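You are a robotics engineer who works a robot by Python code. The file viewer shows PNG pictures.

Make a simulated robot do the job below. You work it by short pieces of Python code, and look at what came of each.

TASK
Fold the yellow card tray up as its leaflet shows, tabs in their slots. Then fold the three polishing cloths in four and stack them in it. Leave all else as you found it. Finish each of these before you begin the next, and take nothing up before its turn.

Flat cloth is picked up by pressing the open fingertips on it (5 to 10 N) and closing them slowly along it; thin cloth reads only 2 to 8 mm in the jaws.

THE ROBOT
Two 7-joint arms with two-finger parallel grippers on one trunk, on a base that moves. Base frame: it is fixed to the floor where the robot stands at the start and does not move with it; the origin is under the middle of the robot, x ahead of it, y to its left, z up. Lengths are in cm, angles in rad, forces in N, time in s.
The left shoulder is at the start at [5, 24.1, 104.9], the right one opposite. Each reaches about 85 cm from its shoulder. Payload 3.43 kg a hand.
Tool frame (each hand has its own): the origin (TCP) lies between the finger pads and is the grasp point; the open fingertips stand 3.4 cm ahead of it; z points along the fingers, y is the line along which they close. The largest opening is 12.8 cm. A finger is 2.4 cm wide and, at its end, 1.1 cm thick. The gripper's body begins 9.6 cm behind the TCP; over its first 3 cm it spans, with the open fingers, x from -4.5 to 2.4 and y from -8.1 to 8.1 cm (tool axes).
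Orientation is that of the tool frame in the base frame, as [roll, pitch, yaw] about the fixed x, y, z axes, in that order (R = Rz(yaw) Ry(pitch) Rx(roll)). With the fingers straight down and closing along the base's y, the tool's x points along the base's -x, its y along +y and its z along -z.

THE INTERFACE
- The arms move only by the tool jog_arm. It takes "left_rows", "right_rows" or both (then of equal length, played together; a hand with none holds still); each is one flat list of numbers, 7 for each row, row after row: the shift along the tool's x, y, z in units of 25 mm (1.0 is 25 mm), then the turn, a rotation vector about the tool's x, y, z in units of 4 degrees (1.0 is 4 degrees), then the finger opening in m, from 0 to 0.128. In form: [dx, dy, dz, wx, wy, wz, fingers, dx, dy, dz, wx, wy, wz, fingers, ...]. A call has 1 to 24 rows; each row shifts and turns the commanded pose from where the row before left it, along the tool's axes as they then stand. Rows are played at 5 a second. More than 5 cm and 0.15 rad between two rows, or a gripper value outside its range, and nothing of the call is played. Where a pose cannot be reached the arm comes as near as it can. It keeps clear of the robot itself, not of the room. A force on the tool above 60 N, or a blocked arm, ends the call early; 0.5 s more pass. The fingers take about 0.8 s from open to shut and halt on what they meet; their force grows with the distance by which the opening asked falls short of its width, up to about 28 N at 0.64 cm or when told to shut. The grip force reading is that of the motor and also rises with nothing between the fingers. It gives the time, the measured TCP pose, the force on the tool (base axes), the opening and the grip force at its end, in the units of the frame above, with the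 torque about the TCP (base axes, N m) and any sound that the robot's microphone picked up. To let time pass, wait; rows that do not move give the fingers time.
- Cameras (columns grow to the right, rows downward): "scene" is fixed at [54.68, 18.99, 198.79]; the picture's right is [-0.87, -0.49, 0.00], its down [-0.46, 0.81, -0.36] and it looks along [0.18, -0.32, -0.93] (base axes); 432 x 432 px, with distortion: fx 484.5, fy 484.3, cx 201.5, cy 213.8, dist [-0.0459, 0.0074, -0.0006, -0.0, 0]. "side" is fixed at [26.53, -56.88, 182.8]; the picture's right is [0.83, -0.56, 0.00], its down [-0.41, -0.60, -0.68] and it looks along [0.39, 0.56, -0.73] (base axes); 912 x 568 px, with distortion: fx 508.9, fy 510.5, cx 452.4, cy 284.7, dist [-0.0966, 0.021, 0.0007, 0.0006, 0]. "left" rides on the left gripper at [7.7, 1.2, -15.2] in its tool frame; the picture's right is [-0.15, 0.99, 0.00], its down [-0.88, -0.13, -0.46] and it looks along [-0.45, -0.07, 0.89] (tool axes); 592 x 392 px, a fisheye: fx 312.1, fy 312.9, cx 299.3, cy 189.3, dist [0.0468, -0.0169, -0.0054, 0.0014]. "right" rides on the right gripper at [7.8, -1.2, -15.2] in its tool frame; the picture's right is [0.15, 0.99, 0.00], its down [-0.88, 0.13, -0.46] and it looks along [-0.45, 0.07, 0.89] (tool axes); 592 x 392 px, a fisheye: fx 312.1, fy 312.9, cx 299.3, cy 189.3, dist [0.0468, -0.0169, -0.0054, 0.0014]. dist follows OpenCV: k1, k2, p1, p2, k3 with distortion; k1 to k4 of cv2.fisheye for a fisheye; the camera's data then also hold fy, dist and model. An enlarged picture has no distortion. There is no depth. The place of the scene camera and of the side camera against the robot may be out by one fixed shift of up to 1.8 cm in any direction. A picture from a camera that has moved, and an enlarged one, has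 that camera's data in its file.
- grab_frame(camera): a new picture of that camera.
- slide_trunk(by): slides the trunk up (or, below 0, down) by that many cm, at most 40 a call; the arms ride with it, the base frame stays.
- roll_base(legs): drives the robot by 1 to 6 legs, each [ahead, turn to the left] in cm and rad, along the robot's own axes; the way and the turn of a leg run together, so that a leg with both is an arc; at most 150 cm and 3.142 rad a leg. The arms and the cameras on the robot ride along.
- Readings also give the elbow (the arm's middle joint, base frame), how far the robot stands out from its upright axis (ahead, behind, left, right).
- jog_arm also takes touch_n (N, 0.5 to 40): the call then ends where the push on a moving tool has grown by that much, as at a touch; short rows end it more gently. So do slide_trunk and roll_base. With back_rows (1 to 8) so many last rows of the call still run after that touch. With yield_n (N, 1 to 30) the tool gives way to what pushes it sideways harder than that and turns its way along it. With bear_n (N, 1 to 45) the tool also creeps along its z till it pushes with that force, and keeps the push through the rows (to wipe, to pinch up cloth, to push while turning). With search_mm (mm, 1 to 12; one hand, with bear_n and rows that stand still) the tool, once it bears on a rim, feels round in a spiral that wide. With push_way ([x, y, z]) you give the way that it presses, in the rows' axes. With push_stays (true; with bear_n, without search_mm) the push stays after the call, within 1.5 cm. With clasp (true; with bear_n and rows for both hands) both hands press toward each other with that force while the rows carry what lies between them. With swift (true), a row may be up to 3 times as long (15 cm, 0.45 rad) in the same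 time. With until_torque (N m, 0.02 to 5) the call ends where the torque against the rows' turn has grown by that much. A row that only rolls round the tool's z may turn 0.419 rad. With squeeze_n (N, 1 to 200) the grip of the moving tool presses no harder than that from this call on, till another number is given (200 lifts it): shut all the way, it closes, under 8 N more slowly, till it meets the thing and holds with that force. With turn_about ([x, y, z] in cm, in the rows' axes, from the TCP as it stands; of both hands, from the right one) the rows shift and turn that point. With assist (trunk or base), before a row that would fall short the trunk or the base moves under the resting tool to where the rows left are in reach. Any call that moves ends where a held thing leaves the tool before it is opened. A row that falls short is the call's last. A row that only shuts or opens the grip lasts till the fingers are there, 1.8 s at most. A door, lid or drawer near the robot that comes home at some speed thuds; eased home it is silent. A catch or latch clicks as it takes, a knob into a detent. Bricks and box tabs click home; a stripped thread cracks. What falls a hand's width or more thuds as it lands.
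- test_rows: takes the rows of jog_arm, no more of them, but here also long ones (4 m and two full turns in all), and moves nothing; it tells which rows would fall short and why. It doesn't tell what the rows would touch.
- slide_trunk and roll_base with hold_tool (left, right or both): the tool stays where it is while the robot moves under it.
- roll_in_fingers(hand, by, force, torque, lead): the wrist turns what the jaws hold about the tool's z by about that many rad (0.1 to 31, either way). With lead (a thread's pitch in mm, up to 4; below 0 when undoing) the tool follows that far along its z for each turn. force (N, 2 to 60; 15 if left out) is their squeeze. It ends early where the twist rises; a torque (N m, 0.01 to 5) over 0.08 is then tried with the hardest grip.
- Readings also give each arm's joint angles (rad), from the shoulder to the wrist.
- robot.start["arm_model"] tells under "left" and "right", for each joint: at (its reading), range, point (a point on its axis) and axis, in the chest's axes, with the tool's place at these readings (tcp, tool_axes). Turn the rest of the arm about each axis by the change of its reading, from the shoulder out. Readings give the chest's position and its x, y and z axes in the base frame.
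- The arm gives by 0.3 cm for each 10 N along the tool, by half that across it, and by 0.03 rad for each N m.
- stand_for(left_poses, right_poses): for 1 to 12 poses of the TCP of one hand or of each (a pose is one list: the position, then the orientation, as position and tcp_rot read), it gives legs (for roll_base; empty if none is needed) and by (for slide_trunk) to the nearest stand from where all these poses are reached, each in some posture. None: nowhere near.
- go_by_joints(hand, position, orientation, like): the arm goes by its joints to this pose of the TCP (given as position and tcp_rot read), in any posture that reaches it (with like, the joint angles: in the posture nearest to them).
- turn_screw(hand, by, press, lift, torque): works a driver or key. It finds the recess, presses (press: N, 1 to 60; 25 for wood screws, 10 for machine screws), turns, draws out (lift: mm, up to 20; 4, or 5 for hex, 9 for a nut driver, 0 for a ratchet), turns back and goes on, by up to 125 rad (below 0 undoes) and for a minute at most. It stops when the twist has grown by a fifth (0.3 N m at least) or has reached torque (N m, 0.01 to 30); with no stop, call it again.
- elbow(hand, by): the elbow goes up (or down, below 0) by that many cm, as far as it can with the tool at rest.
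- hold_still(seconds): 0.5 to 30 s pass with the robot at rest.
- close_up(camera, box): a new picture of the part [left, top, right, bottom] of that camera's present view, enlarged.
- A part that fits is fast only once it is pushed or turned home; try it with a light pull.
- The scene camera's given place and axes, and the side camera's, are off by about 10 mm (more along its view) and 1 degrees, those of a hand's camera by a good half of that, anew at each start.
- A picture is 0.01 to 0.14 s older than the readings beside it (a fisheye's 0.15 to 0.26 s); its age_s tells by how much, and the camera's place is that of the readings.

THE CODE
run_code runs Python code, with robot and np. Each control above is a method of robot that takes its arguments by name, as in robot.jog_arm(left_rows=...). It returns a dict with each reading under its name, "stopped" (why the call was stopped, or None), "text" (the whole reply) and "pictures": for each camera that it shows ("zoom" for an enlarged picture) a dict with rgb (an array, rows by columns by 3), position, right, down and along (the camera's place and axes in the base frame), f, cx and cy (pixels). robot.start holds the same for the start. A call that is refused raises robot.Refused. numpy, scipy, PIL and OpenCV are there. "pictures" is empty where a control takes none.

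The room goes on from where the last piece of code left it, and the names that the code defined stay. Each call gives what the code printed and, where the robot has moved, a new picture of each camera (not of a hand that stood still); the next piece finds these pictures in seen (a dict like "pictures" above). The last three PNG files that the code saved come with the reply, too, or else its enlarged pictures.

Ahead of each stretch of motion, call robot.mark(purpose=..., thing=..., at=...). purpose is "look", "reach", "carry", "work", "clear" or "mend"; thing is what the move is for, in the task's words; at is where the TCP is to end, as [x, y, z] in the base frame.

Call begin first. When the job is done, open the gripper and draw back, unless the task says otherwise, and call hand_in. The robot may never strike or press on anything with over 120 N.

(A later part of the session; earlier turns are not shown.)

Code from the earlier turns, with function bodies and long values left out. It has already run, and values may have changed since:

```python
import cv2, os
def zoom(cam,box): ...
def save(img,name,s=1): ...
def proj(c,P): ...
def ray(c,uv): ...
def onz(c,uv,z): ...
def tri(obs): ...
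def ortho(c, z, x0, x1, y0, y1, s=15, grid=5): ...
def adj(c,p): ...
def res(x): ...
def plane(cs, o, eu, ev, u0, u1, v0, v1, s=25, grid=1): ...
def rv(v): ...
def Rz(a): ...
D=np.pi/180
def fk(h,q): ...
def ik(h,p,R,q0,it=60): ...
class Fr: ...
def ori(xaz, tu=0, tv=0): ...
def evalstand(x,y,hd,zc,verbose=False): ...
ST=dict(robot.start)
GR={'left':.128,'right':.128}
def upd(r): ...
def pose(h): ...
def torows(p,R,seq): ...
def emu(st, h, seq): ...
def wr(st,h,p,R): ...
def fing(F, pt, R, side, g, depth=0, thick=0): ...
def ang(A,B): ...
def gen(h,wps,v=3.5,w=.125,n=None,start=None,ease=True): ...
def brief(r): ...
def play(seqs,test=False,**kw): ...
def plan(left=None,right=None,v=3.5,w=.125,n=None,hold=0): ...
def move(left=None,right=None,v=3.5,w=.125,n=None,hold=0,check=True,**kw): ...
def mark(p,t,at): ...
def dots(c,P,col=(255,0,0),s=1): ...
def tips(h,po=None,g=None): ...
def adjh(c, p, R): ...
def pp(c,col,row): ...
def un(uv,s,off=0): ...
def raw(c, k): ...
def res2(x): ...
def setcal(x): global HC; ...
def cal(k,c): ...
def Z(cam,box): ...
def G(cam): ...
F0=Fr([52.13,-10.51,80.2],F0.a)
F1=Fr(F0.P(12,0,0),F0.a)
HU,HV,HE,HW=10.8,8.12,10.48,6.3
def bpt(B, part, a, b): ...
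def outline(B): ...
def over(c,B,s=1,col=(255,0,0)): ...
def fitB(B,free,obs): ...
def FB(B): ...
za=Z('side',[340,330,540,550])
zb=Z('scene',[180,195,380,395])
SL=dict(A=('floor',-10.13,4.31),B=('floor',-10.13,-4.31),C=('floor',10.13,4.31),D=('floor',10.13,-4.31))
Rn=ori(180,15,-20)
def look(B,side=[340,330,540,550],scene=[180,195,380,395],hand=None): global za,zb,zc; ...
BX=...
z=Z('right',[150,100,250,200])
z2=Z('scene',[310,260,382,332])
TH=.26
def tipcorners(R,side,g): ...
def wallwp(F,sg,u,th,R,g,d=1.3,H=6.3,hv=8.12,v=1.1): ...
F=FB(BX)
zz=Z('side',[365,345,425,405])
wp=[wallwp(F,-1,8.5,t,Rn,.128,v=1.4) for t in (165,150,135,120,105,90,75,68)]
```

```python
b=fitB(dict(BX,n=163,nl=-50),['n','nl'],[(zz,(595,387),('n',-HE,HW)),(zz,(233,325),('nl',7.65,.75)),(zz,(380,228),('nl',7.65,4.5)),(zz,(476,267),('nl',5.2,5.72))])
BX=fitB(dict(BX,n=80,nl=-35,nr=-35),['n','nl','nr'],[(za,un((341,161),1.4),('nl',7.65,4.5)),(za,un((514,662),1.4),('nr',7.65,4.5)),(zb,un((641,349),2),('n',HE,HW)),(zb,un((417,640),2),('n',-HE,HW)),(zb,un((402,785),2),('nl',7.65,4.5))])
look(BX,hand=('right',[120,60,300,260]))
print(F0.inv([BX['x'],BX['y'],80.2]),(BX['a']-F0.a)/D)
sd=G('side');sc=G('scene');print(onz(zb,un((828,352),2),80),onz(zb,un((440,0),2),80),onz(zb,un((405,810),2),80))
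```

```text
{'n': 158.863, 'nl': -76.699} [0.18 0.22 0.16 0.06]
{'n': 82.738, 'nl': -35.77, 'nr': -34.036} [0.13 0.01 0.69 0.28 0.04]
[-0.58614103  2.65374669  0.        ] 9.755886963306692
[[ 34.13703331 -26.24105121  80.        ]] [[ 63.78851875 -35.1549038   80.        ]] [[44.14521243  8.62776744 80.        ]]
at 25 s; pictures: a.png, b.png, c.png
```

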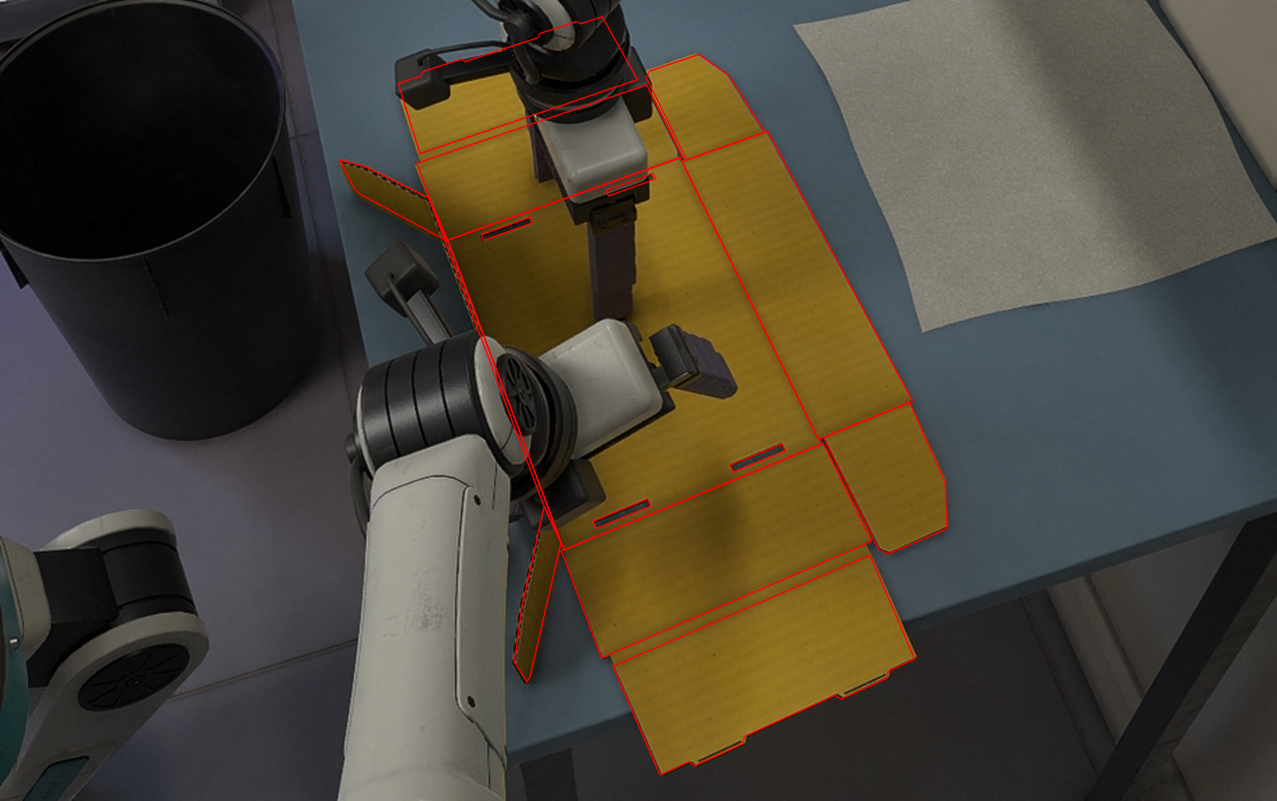

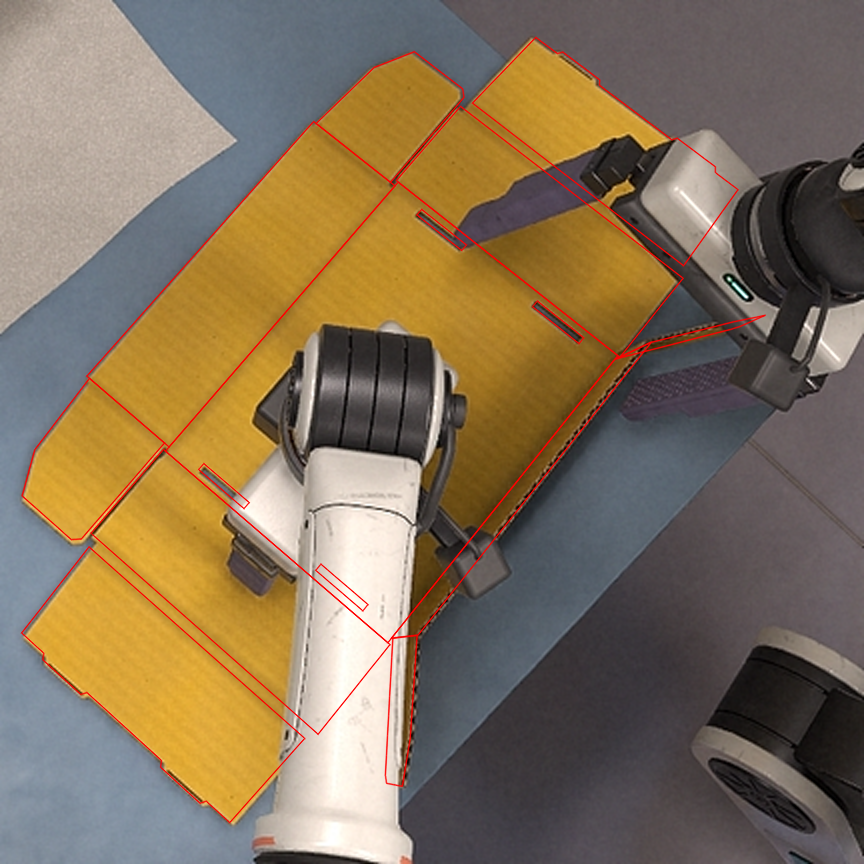

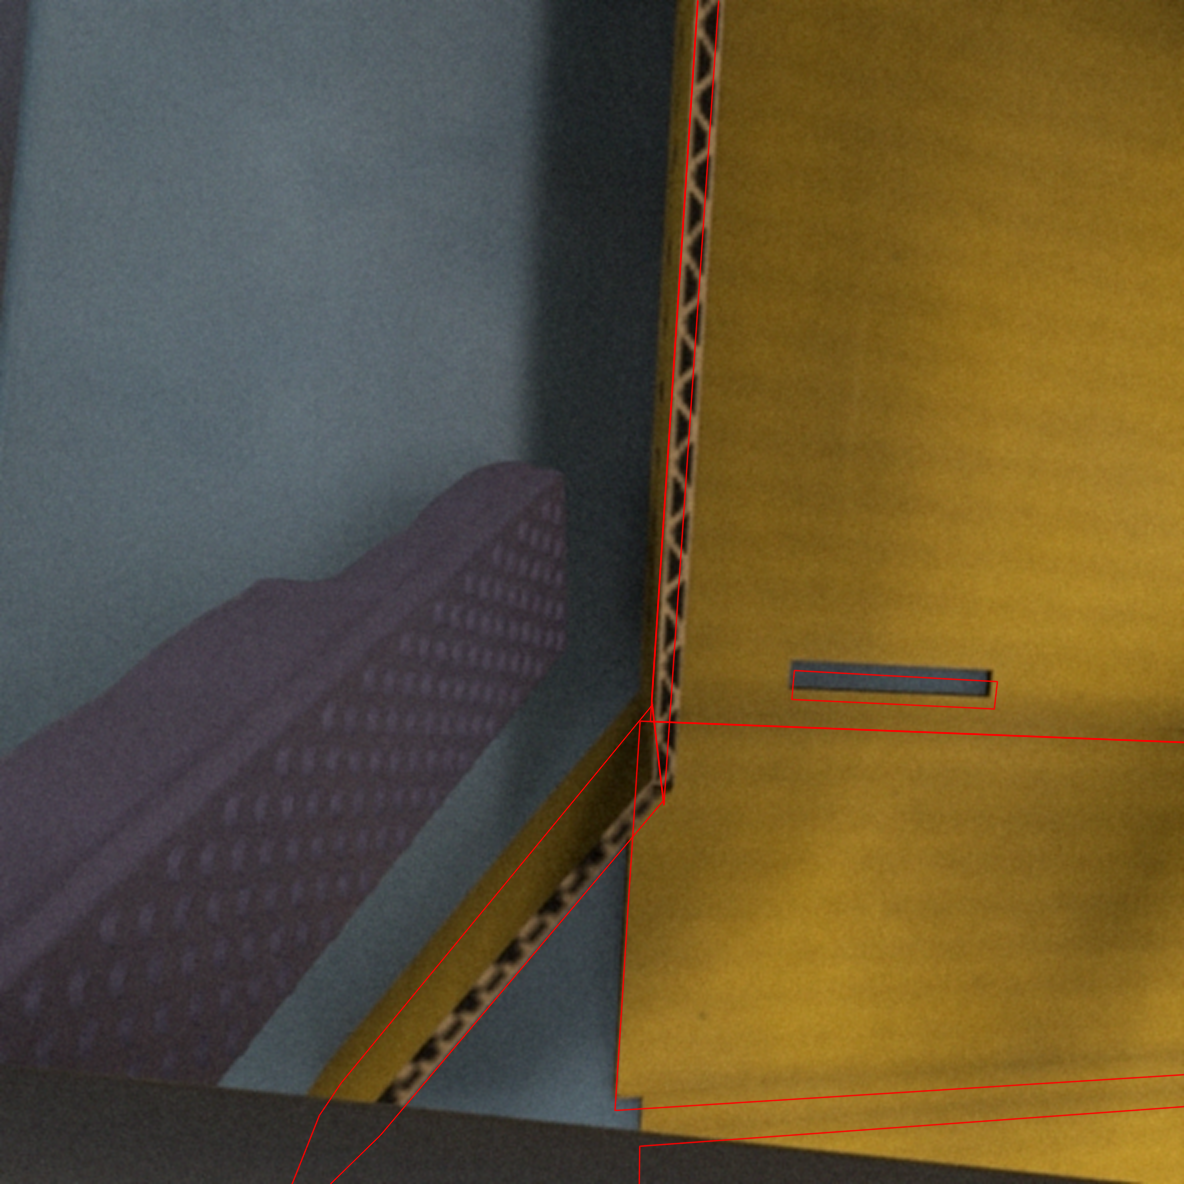

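```python
F=FB(BX);Rf=ori(180,15,20)
pr,Rr=pose('right')
wp=[(pr+[0,0,3.6]+F.M@[0,-.3,0],Rr,.128,2.2),fing(F1,(10.2,15.8,4.0),Rf,1,.128,1.3)]
mark('reach','far wall of the yellow card tray',wp[-1][0])
r=move(right=wp)
pl,Rl=pose('left');loc=F.inv(pl);Rloc=F.M.T@Rl
tgt=F1.P(loc);Rt=F1.R(Rloc)
mark('carry','slide the yellow card tray to the table edge',tgt)
seq=gen('left',[(tgt,Rt,.1)],v=1.2)
if play({'left':seq},test=True): r=play({'left':seq+[seq[-1]]},bear_n=18,push_stays=True)
b=dict(BX,x=F1.o[0],y=F1.o[1],a=F1.a);look(b,side=[340,360,540,568],scene=[215,190,415,390],hand='right')
```

```text
9 rows: every row is in reach
t 27.7 stopped: None
  left [56.2, -3.47, 83.66] [-3.14, 0.005, 2.943] F [-1.5, 0.4, 26.2] gap 9.96 0.1 q [1.751, 0.197, -1.775, 1.293, -1.356, 1.456, -2.155]
  right [53.71, -35.5, 88.28] [-2.78, -0.244, 1.117] F [-2.2, 1.2, 1.8] gap 12.81 0.1 q [-1.161, 2.536, 0.826, 0.97, -0.621, 1.592, -1.133]
  > right joints allow a turn about the tool's z of: [4.014, -1.745]
12 rows: every row is in reach
t 30.5 stopped: None
  left [50.52, -14.18, 83.68] [-3.14, 0.002, 2.766] F [4.7, 4.9, 17.2] gap 9.96 0.1 q [1.731, -0.094, -1.728, 1.159, -1.354, 1.478, -2.164]
  right [53.82, -35.45, 88.23] [-2.784, -0.241, 1.117] F [-1.6, 1.1, 1.5] gap 12.81 0.1 q [-1.157, 2.534, 0.826, 0.977, -0.627, 1.588, -1.129]
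  > left joints allow a turn about the tool's z of: [0.698, -5.236]
at 30 s; pictures: scene, right, left, side, a.png, b.png, c.png
```

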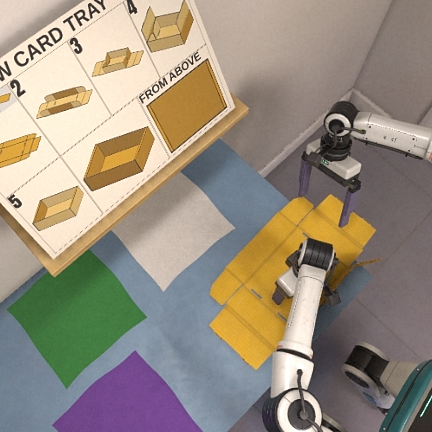

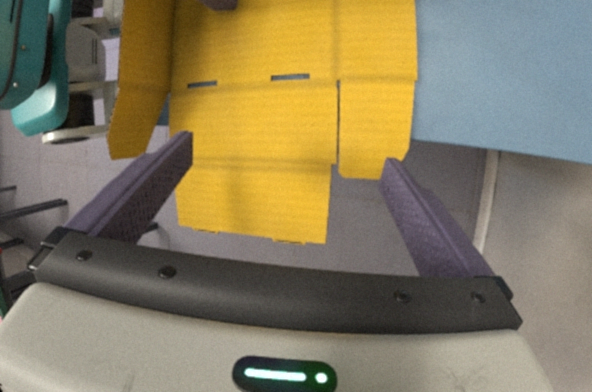

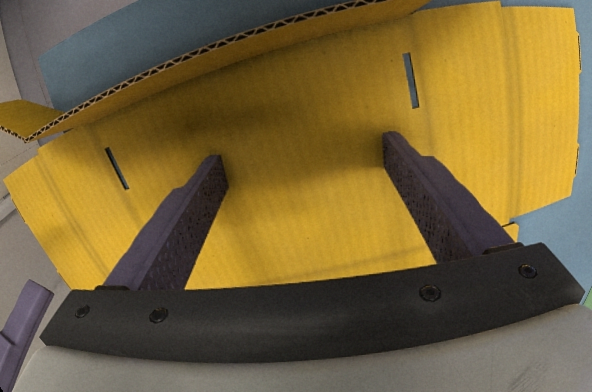

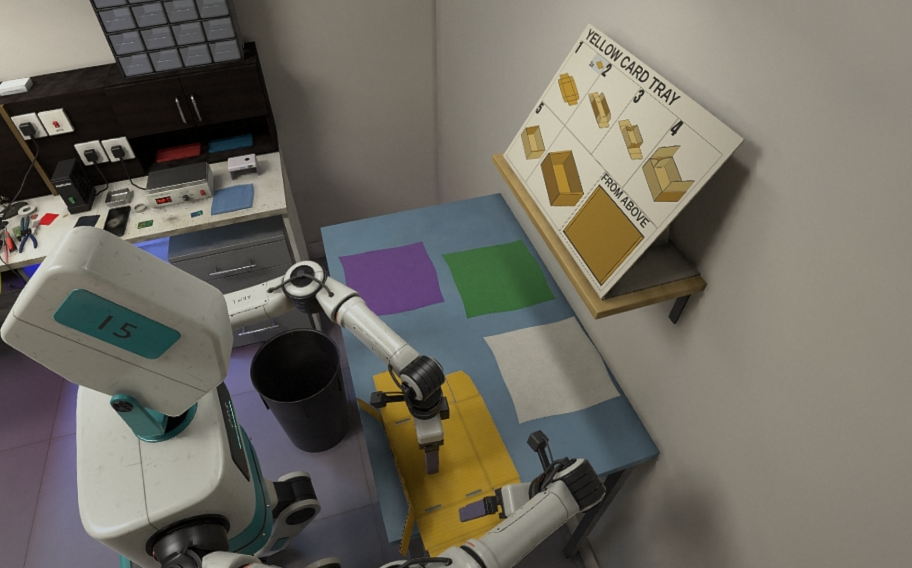

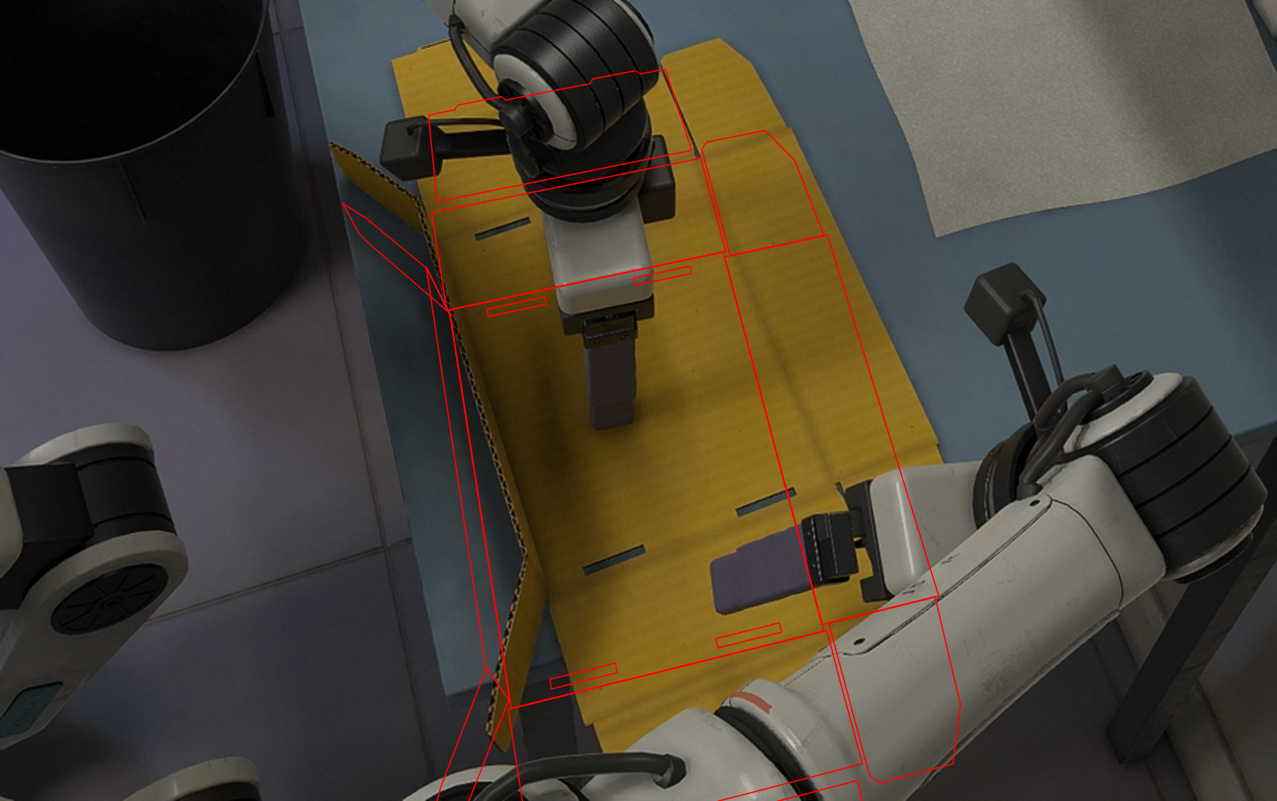

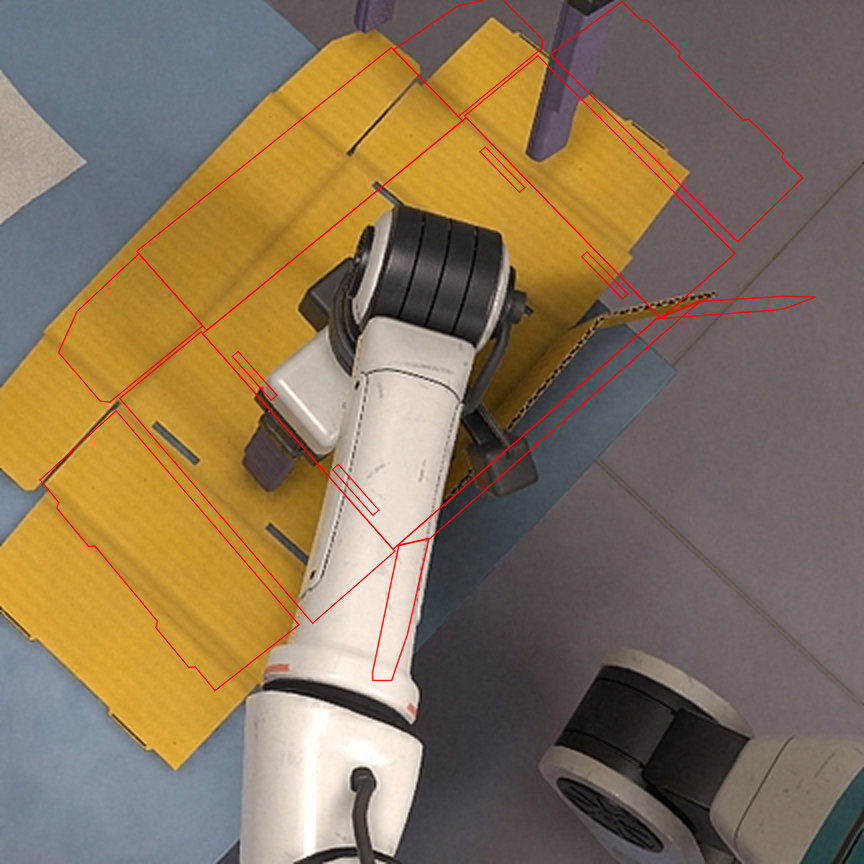

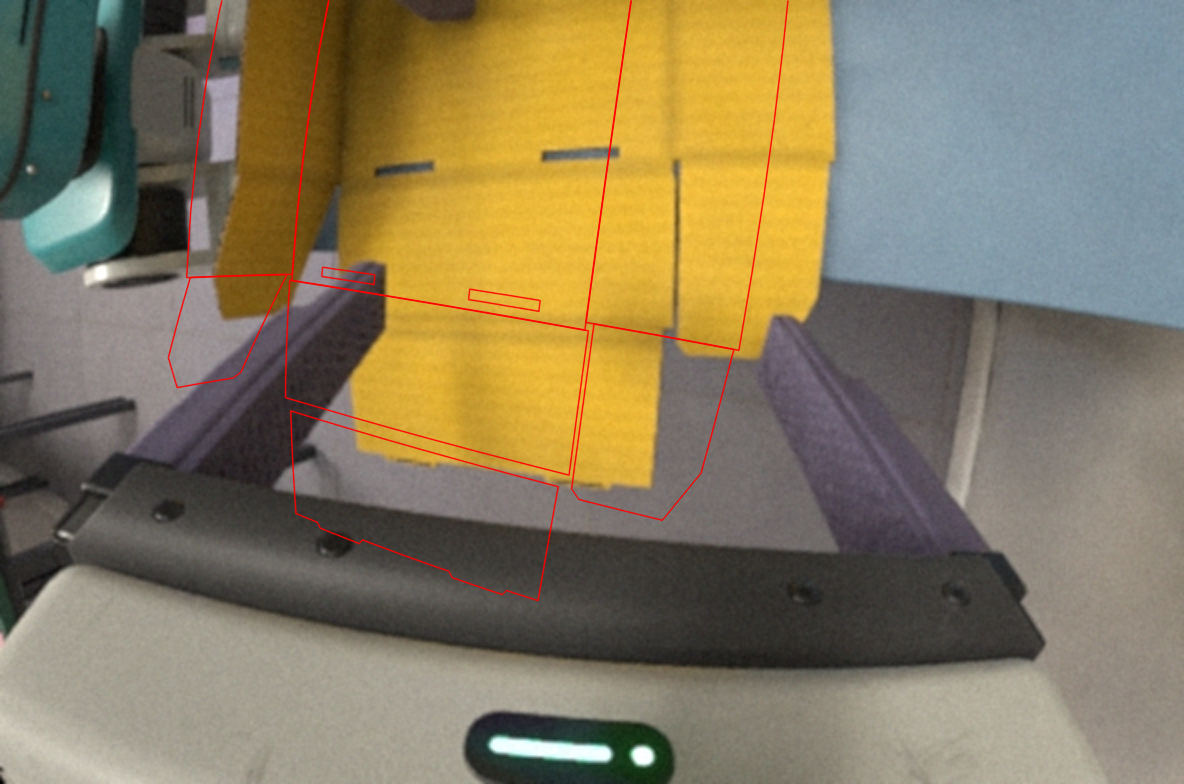

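```python
BX=fitB(BX,['x','y','a','n'],[(za,un((502,229),1.4),SL['B']),(za,un((766,502),1.4),SL['C']),(za,un((614,560),1.4),SL['D']),(zb,un((176,443),2),SL['A']),(zb,un((176,769),2),('l3',6.03,-7.55)),(zb,un((689,173),2),('r3',6.03,-7.55)),(zb,un((494,17),2),('r3',6.03,7.55)),
 (zb,un((602,318),2),('n',HE,HW)),(za,un((524,551),1.4),('n',HE,HW))])
F=FB(BX);print('F1 in F',F.inv(F1.o),(F1.a-F.a)/D,'left',F.inv(tips('left')).round(1));print(F.inv([[34.14,-26.24,80],[63.79,-35.15,80]]),F1.inv([[34.14,-26.24,80],[63.79,-35.15,80]]))
# coarse hand model for clearance checks
def boxpts(lo,hi,st=1.):
    g=np.meshgrid(*[np.linspace(a,b,int((b-a)/st)+2) for a,b in zip(lo,hi)],indexing='ij');P=np.stack([x.ravel() for x in g],1)
    return P[np.any((P<=np.array(lo)+1e-6)|(P>=np.array(hi)-1e-6),1)]
def handpts(h,p,R,g):
    s=1 if h=='left' else -1;a=g*50
    P=[boxpts((-4.5,-8.1,-12.6),(2.4,8.1,-9.6)),boxpts((-3,-7,-16),(2.4,7,-12.6)),boxpts((-7,-2.5,-18),(-3,2.5,-12)),boxpts((2,s*1.2-2,-19),(10,s*1.2+2,-14)),boxpts((-4,-4,-28),(4,4,-16))]
    for sg in(-1,1):
        P.append(boxpts((-1.2,a,0),(1.2,a+1.2,3.4),.6)*[1,sg,1]);P.append(boxpts((-1.3,a,-9.6),(1.3,a+1.9,0),.8)*[1,sg,1])
    return p+np.concatenate(P)@R.T
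from scipy.spatial import cKDTree
def clear(L,Rr): return round(float(cKDTree(handpts('left',*L[:3])).query(handpts('right',*Rr[:3]))[0].min()),1)
for tu in(15,25,32): print(tu,clear(pose('left')+(.1,),(F.P(9,-8.8,5.8),F.R(ori(180,tu,-6)),.04)))
look(BX,side=[340,360,540,568],scene=[215,190,415,390])
```

```text
{'x': 51.074, 'y': -16.794, 'a': -1.808, 'n': 82.96} [0.1  0.11 0.1  0.05 0.14 0.12 0.04 0.28 0.14]
F1 in F [ 5.54118005 -2.01641303  0.        ] -7.5046680441691915 left [[ 2.7 -0.6  0.1]
 [ 2.4 -3.   0.1]
 [-7.2  0.7  0.1]
 [-7.5 -1.6  0.1]]
[[ 13.15800832 -14.24316013  -0.2       ]
 [ 14.85768148  16.66997156  -0.2       ]] [[  9.14848259 -11.12720468  -0.2       ]
 [  6.79612634  19.7431212   -0.2       ]]
15 3.3
25 3.0
32 2.8
at 30 s; pictures: a.png, b.png
```

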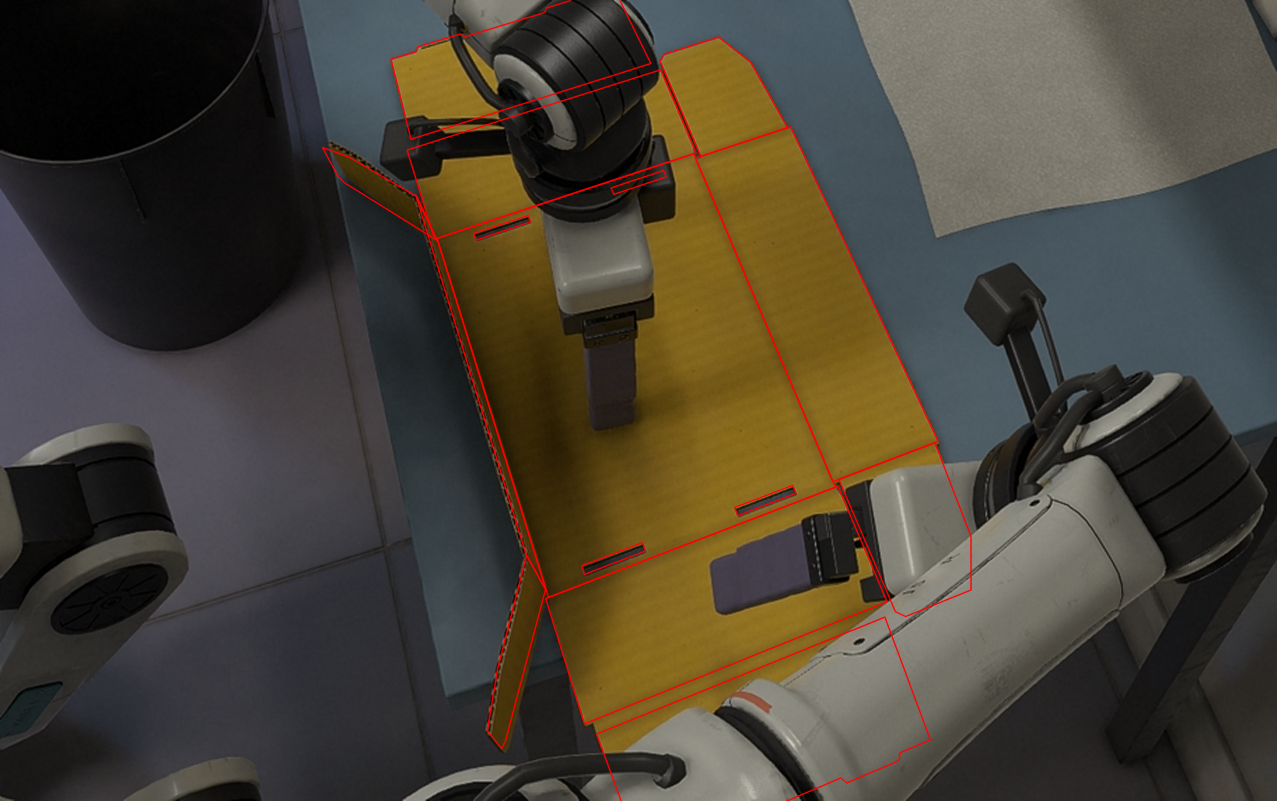

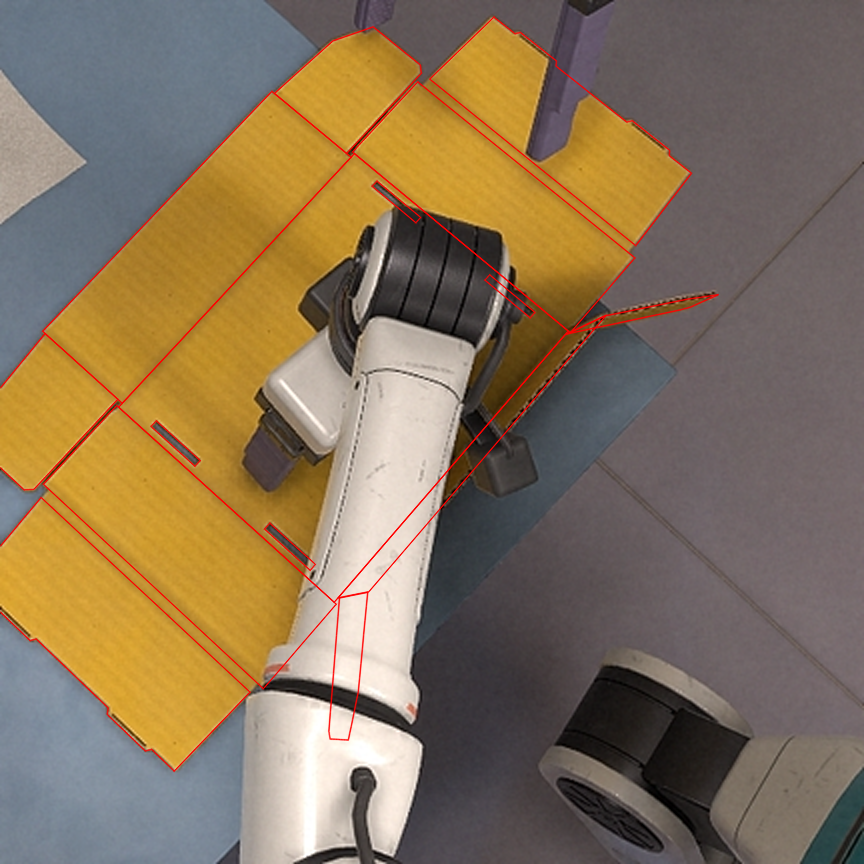

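```python
CMD={}
_play=play
def play(seqs,test=False,**kw):
    N=len(next(iter(seqs.values())));k=int(np.ceil(N/24));b=np.linspace(0,N,k+1).round().astype(int)
    if test:
        st=int(np.ceil(N/24));idx=list(range(N-1,-1,-st))[::-1]
        r=robot.test_rows(**{h+'_rows':torows(*base(h),[s[i] for i in idx]) for h,s in seqs.items()});print(N,'rows:',r['text']);return r['text'].startswith('every')
    for i,j in zip(b,b[1:]):
        r=upd(robot.jog_arm(**{h+'_rows':torows(*base(h),s[i:j]) for h,s in seqs.items()},**kw))
        for h,s in seqs.items():
            GR[h]=s[j-1][2];CMD[h]=None if (r['stopped'] or 'bear_n' in kw or 'yield_n' in kw) else s[j-1][:2]
        brief(r)
        if r['stopped']:break
    return r
def base(h):
    # where the rows start from: the commanded pose if the hand is loaded, else the measured one
    c=CMD.get(h);p,R=pose(h)
    if c is not None and np.linalg.norm(ST[h+'_force'])>5 and np.linalg.norm(c[0]-p)<2: return c
    return p,R
_gen=gen
def gen(h,wps,v=3.5,w=.125,n=None,start=None,ease=True): return _gen(h,wps,v,w,n,start or (base(h)+(GR[h],)),ease)
Rp=ori(180,22,-7);pp_=np.array([8.0,-8.12-6.0*np.cos(83*D),6.0])
wp=[(F.P(12,-4,13.5),F.R(ori(180,20,0)),.06),(F.P(pp_+[1.8,-.5,4.8]),F.R(Rp),.035),(F.P(pp_),F.R(Rp),.03,1.8),(F.P(pp_),F.R(Rp),0)]
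mark('mend','pinch the near wall to slide the yellow card tray',F.P(pp_))
s=plan(right=wp,hold=1);print([clear(pose('left')+(.1,),x) for x in s['right']])
if play(s,test=True): r=play(s)
```

```text
[9.1, 8.1, 7.0, 5.2, 4.2, 3.8, 3.8, 3.4, 3.0, 3.5, 3.8, 3.8]
12 rows: every row is in reach
t 34.2 stopped: None
  left [50.47, -14.25, 83.66] [-3.14, 0.005, 2.766] F [4.6, 3.3, 17.4] gap 9.96 0.0 q [1.733, -0.094, -1.73, 1.164, -1.358, 1.473, -2.161]
  right [40.56, -22.52, 86.24] [3.012, -0.381, 1.381] F [-1.4, 3.5, 1.4] gap 0.21 27.6 q [-0.7, 2.159, 0.674, 2.251, -1.203, 0.819, -0.513]
  > right joints allow a turn about the tool's z of: [4.014, -2.443]
at 34 s; pictures: scene, right, side
```

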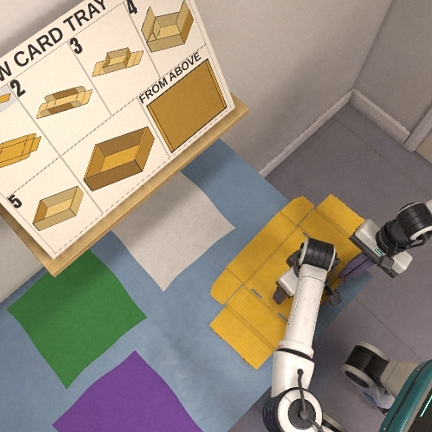

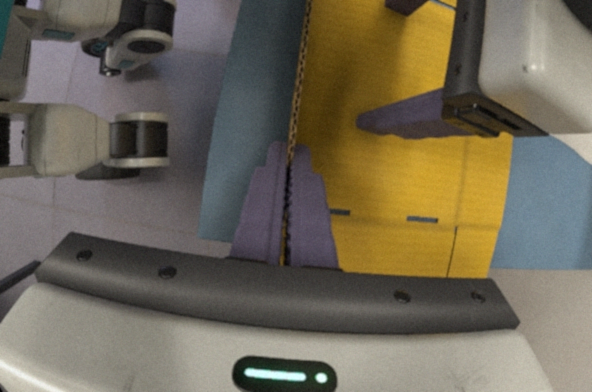

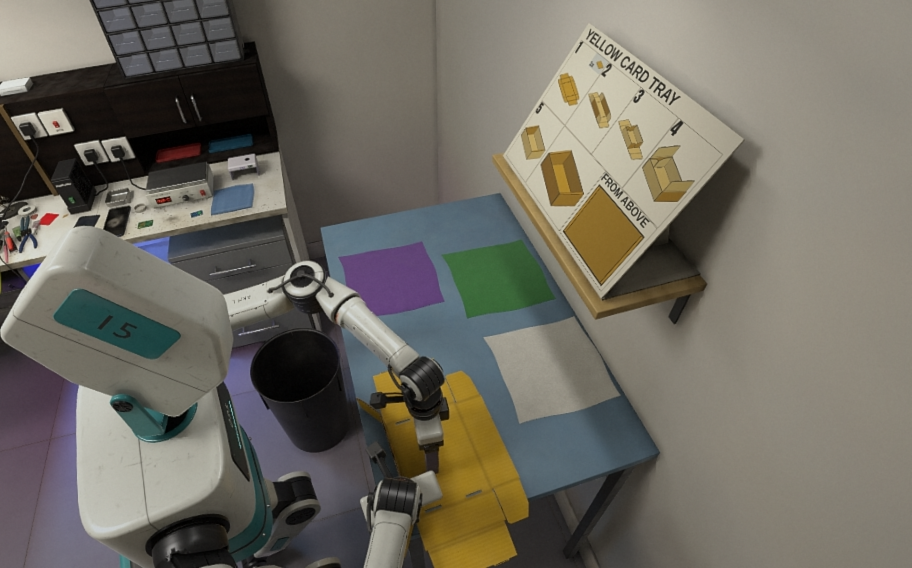

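```python
def fingsec(side,g,up=3.6):
    return np.array([[x,side*(g*50+t),z] for x in(-1.2,1.2) for z,ts in((3.4,(0,1.0)),(3.4-up,(0,1.5))) for t in ts])
def earwp(F,part,e,R,thw=82,r=5.4,w=2.2,back=0,v=1.3,vout=9.35):
    # one finger pushes the ear's outer face, the other stays outside the long wall
    sg=1 if part[0]=='f' else -1;su=1 if part[1]=='r' else -1;t=thw*D;E=e*D
    up=np.array([0,sg*np.cos(t),np.sin(t)]);inw=np.array([0,-sg*np.sin(t),np.cos(t)]);U=np.array([su,0,0.])
    d=U*np.cos(E)+inw*np.sin(E);n=U*np.sin(E)-inw*np.cos(E)
    side=int(np.sign(-sg*R[1,1]));Q=np.array([su*HE,sg*HV,0])+d*r;Q=Q+up*(w-Q[2])/up[2]
    c0=np.array([0,side*.5,3.4]);sec=(fingsec(side,0)-c0)@R.T
    c=Q+n*(TH/2+back-(sec@n).min());c[2]=w       # centre of the pusher's tip
    pad=c-R@[0,side*.5,0];g=max(0,(vout-sg*pad[1]))/100
    if g<.012: g=0
    return fing(F,pad,R,side,g)+(v,)
def earpath(F,part,e0,e1,tu=10,tv0=0,tv1=0,xaz=180,thw=82):
    wp=[]
    es=list(np.arange(e0,e1,15))+[e1]
    for e in es:
        k=np.clip((e-e0)/(110-e0),0,1);wp.append(earwp(F,part,e,ori(xaz,tu,tv0+(tv1-tv0)*k),thw))
    return wp
F2=Fr(F1.P(0,-1,0),F1.a)
Rf=ori(180,15,20)
def farR(t): return ori(180,15,20-np.clip((t-30)/90,0,1)*15)
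sq=[fing(F2,(10,15.3,4),Rf,1,.128,1.5),fing(F2,(10,15.1,-1),Rf,1,.128,1.5)]+[wallwp(F2,1,10,t,farR(t),.128 if t<40 else .05)[:3] for t in(0,60,120,158)]
sq+=[x[:3] for x in earpath(F2,'fr',-30,165,10,0,5)[::3]]+[x[:3] for x in earpath(F2,'nr',-40,165,10,10,-5)[::3]]
for x in sq:print(F2.inv(x[0]).round(1),round(x[2],3),clear((F2.P(-7.5,0,3.45),F2.R(ori(270)),.1),x))
print(robot.test_rows(right_rows=torows(*pose('right'),sq))['text'])
```

```text
[10.5  9.9  7.9] 0.128 8.9
[10.5  9.7  2.9] 0.128 9.1
[10.5  9.1  3.9] 0.128 9.1
[10.5  9.6  8. ] 0.05 9.4
[10.9  3.8  8. ] 0.05 7.2
[10.9  1.5  5.8] 0.05 5.9
[14.6 13.6  5.5] 0 10.2
[16.7  9.2  5.5] 0 10.3
[15.   7.3  5.4] 0.044 8.5
[11.   6.6  5.2] 0.06 4.7
[7.  7.6 5.3] 0.041 3.2
[ 13.4 -14.    5.6] 0 10.4
[ 16.6 -10.1   5.6] 0 11.2
[15.7 -7.5  5.6] 0.036 9.8
[11.9 -6.6  5.3] 0.06 6.8
[ 7.7 -7.2  5.3] 0.049 5.4
every row is in reach
at 34 s; pictures: scene, side
```

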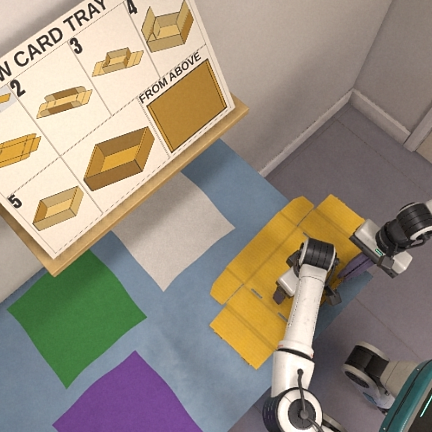

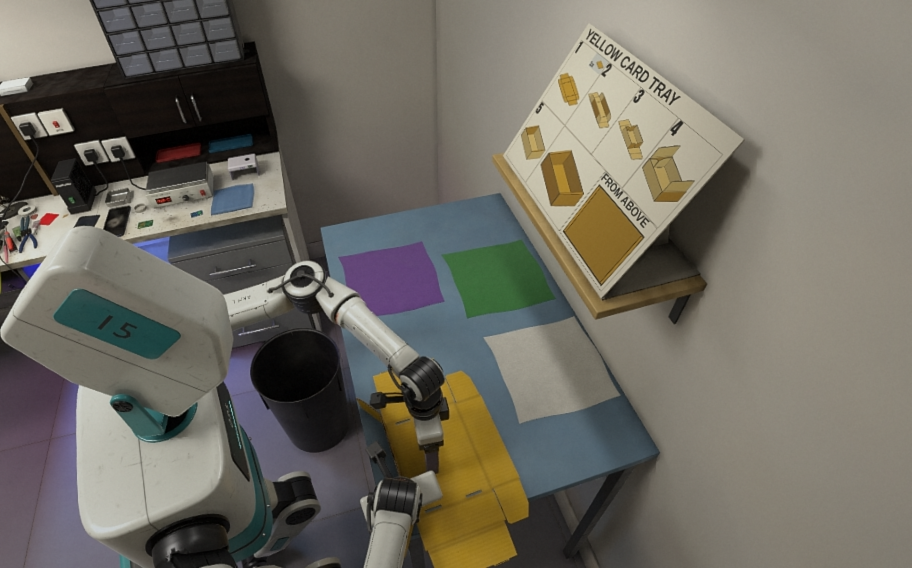

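```python
pl,Rl=pose('left');pr,Rr=pose('right')
tr=(F2.P(F.inv(pr)),F2.M@F.M.T@Rr,0)
sr=[(pr,Rr,0)]*2+gen('right',[tr],v=1.6)
up=(pl+[0,0,2.0],Rl,.1);sl=[(pl+[0,0,1.2],Rl,.1),up]+gen('left',[(F2.P(-7.5,0,5.2),F2.R(ori(270)),.1)],start=up,n=len(sr)-2)
mark('mend','slide the yellow card tray to the table edge',tr[0])
if play({'left':sl,'right':sr},test=True): r=play({'left':sl,'right':sr})
print(F2.inv(pose('left')[0]))
mark('work','hold the yellow card tray down',F2.P(-7.5,0,3.45))
r=play({'left':[(F2.P(-7.5,0,3.9),F2.R(ori(270)),.1)]*8},bear_n=26,push_stays=True)
BX.update(x=F2.o[0],y=F2.o[1],a=F2.a);SIDE=[340,370,540,568];SCENE=[215,190,425,400];look(BX,SIDE,SCENE,hand='left')
```

```text
7 rows: every row is in reach
t 36.8 stopped: None
  left [49.41, -14.47, 84.56] [-3.138, -0.005, 2.77] F [-0.6, -0.7, -0.1] gap 9.99 0.0 q [1.749, -0.093, -1.714, 1.194, -1.34, 1.491, -2.131]
  right [35.71, -25.65, 86.29] [3.012, -0.382, 1.251] F [-0.4, 2.5, 1.4] gap 0.21 28.4 q [-0.471, 1.897, 0.51, 2.438, -1.353, 0.958, -0.353]
  > left joints allow a turn about the tool's z of: [0.873, -5.236]
  > right joints allow a turn about the tool's z of: [4.014, -2.618]
[-7.32663468 -0.11339867  4.36      ]
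t 38.5 stopped: None
  left [49.5, -14.43, 83.66] [-3.14, 0.003, 2.768] F [-3.3, -0.6, 24.5] gap 9.96 0.0 q [1.733, -0.093, -1.724, 1.197, -1.358, 1.471, -2.128]
  right [35.67, -25.64, 86.23] [3.006, -0.382, 1.253] F [0.3, 1.9, -2.9] gap 0.21 28.2 q [-0.475, 1.899, 0.506, 2.438, -1.361, 0.953, -0.349]
  > left joints allow a turn about the tool's z of: [0.873, -5.236]
at 39 s; pictures: scene, right, left, side, a.png, b.png, c.png
```

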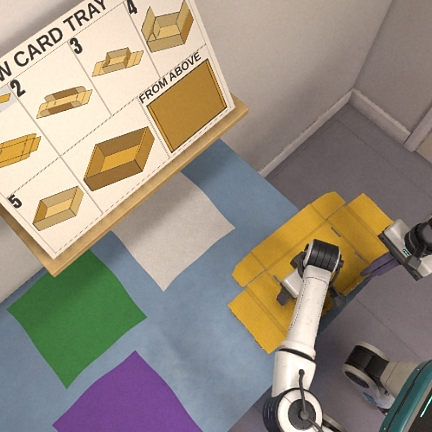

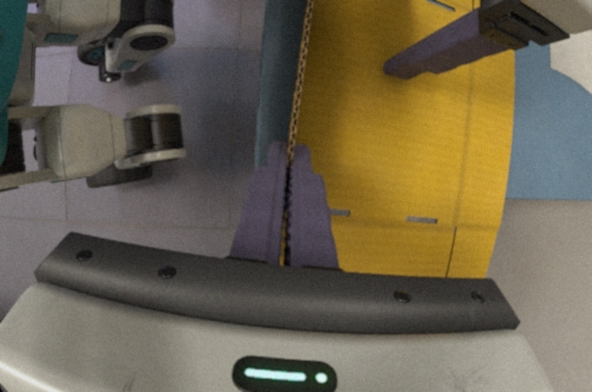

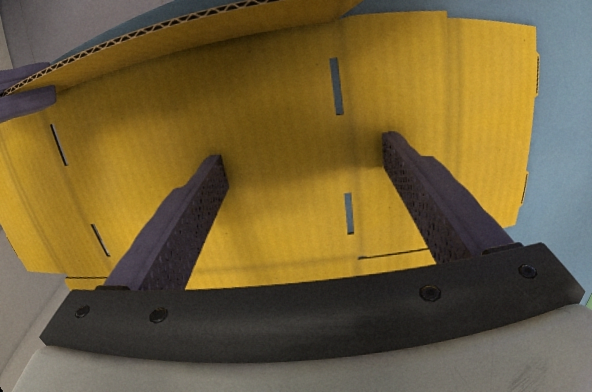

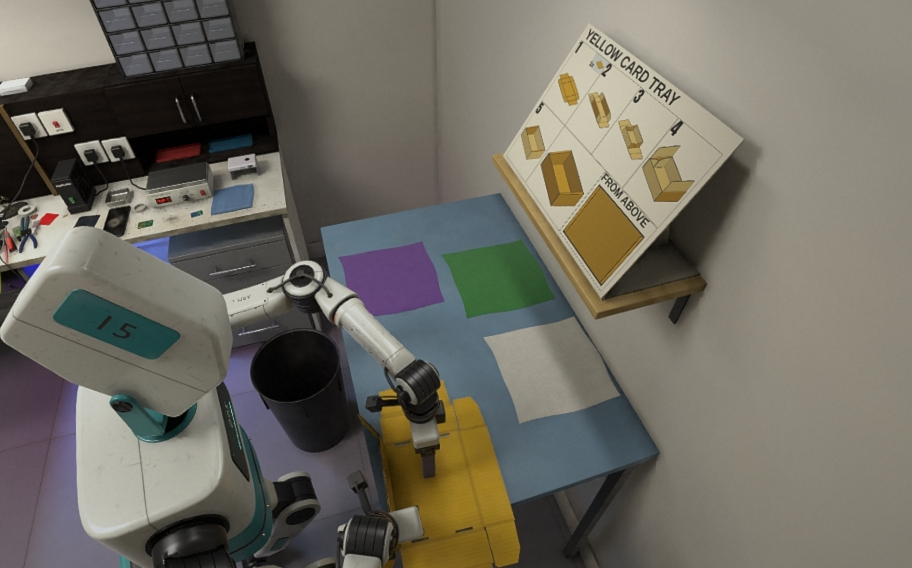

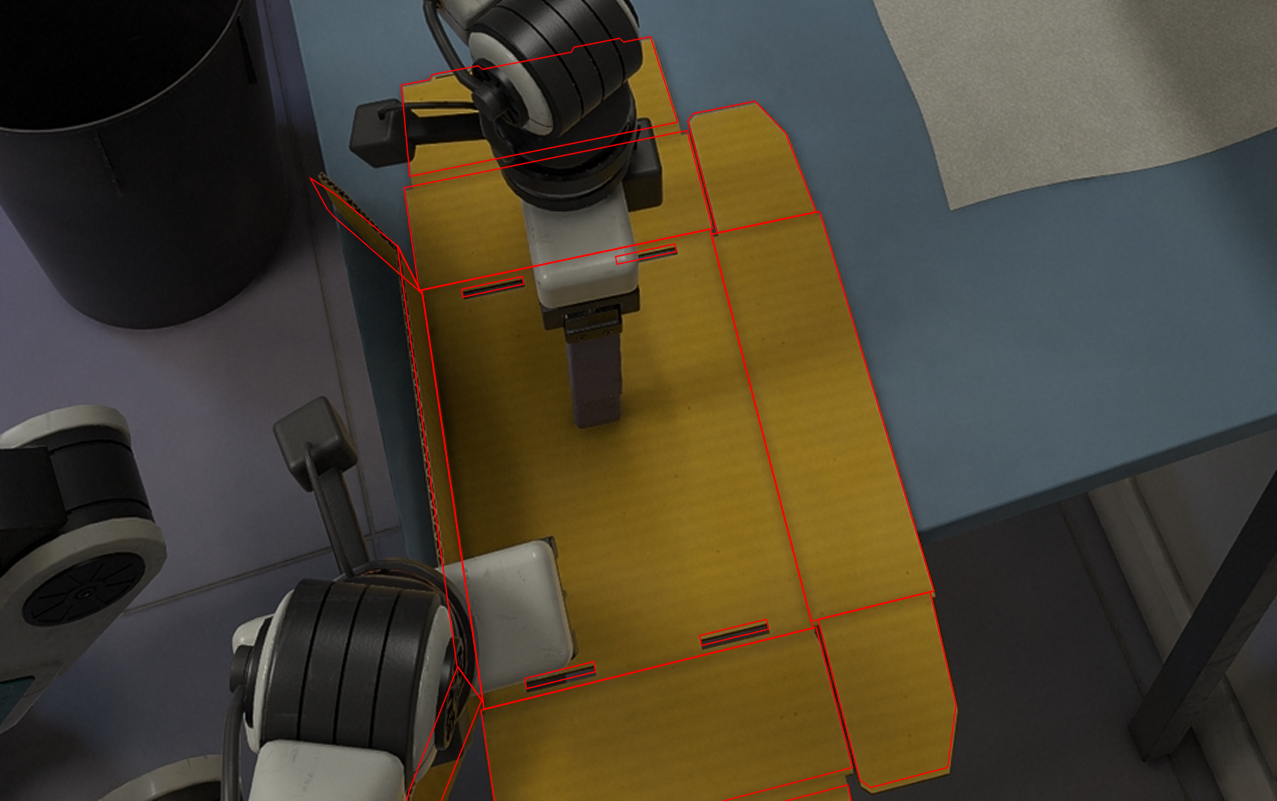

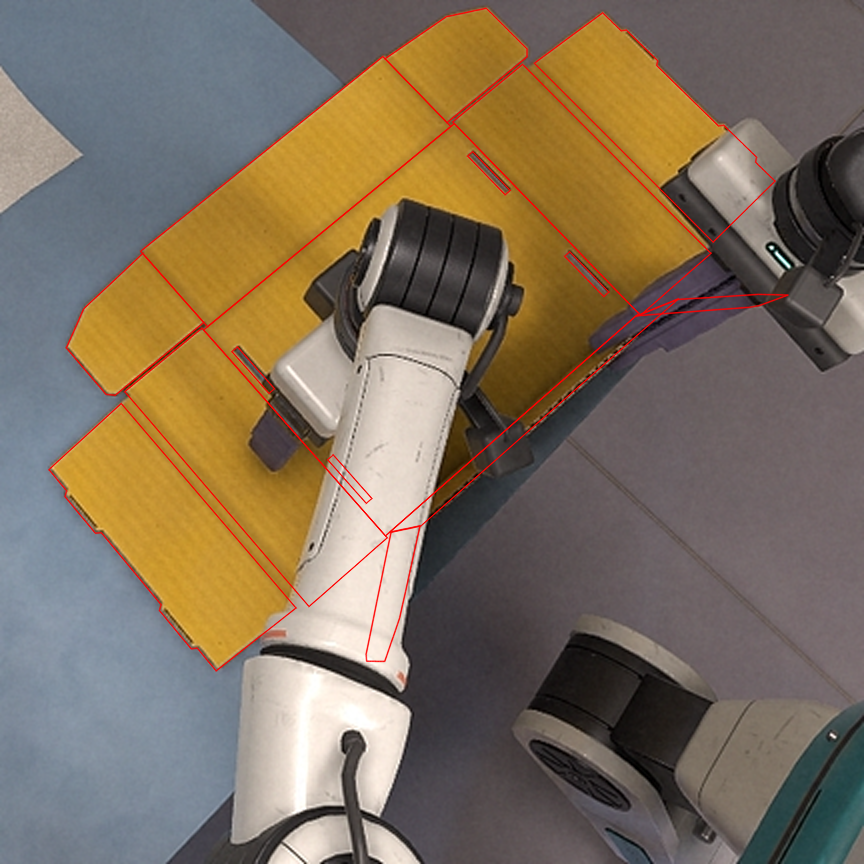

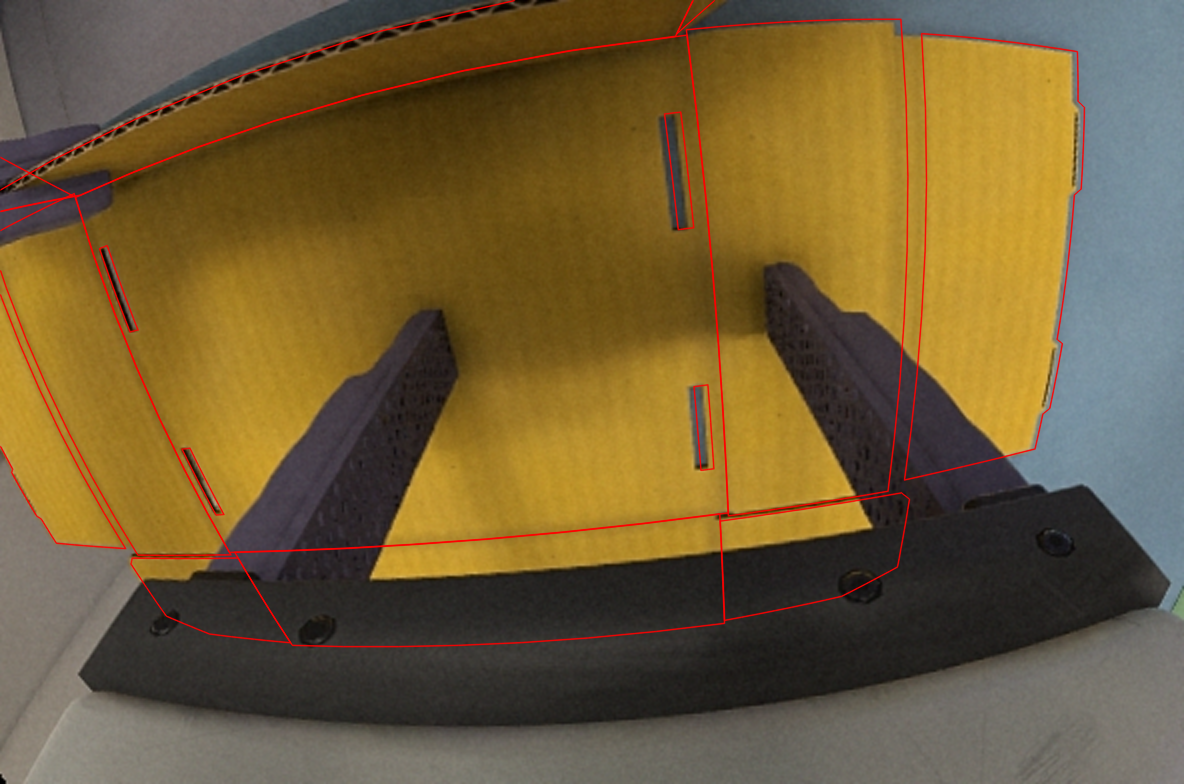

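```python
F=F2;pr,Rr=pose('right')
wp=[(pr,Rr,.025),(pr-Rr[:,2]*5.5,Rr,.04,2.5),fing(F,(10.2,15.6,5),Rf,1,.128,1.5),fing(F,(10.1,15.3,-.8),Rf,1,.128,1.5)+(2.2,),fing(F,(10,14.55,-1.1),Rf,1,.128,1.5)+(.8,)]
mark('reach','far wall of the yellow card tray',wp[-1][0])
r=move(right=wp)
if r and not r['stopped']:
    print(F.inv(tips('right')).round(2));look(BX,SIDE,SCENE,hand='right')
```

```text
14 rows: every row is in reach
t 43.1 stopped: None
  left [49.49, -14.43, 83.66] [-3.14, 0.005, 2.768] F [-2.7, -0.6, 25.5] gap 9.96 0.2 q [1.733, -0.093, -1.724, 1.197, -1.36, 1.471, -2.128]
  right [51.61, -34.52, 82.95] [-2.773, -0.246, 1.112] F [-1.2, 2.5, 1.5] gap 12.81 0.0 q [-1.157, 2.498, 0.712, 1.148, -0.585, 1.41, -1.134]
  > right joints allow a turn about the tool's z of: [4.189, -1.745]
[[10.89  1.9   1.62]
 [ 8.57  2.11  2.2 ]
 [10.85 13.9  -2.86]
 [ 8.53 14.11 -2.27]]
at 43 s; pictures: scene, right, side, a.png, b.png, c.png
```

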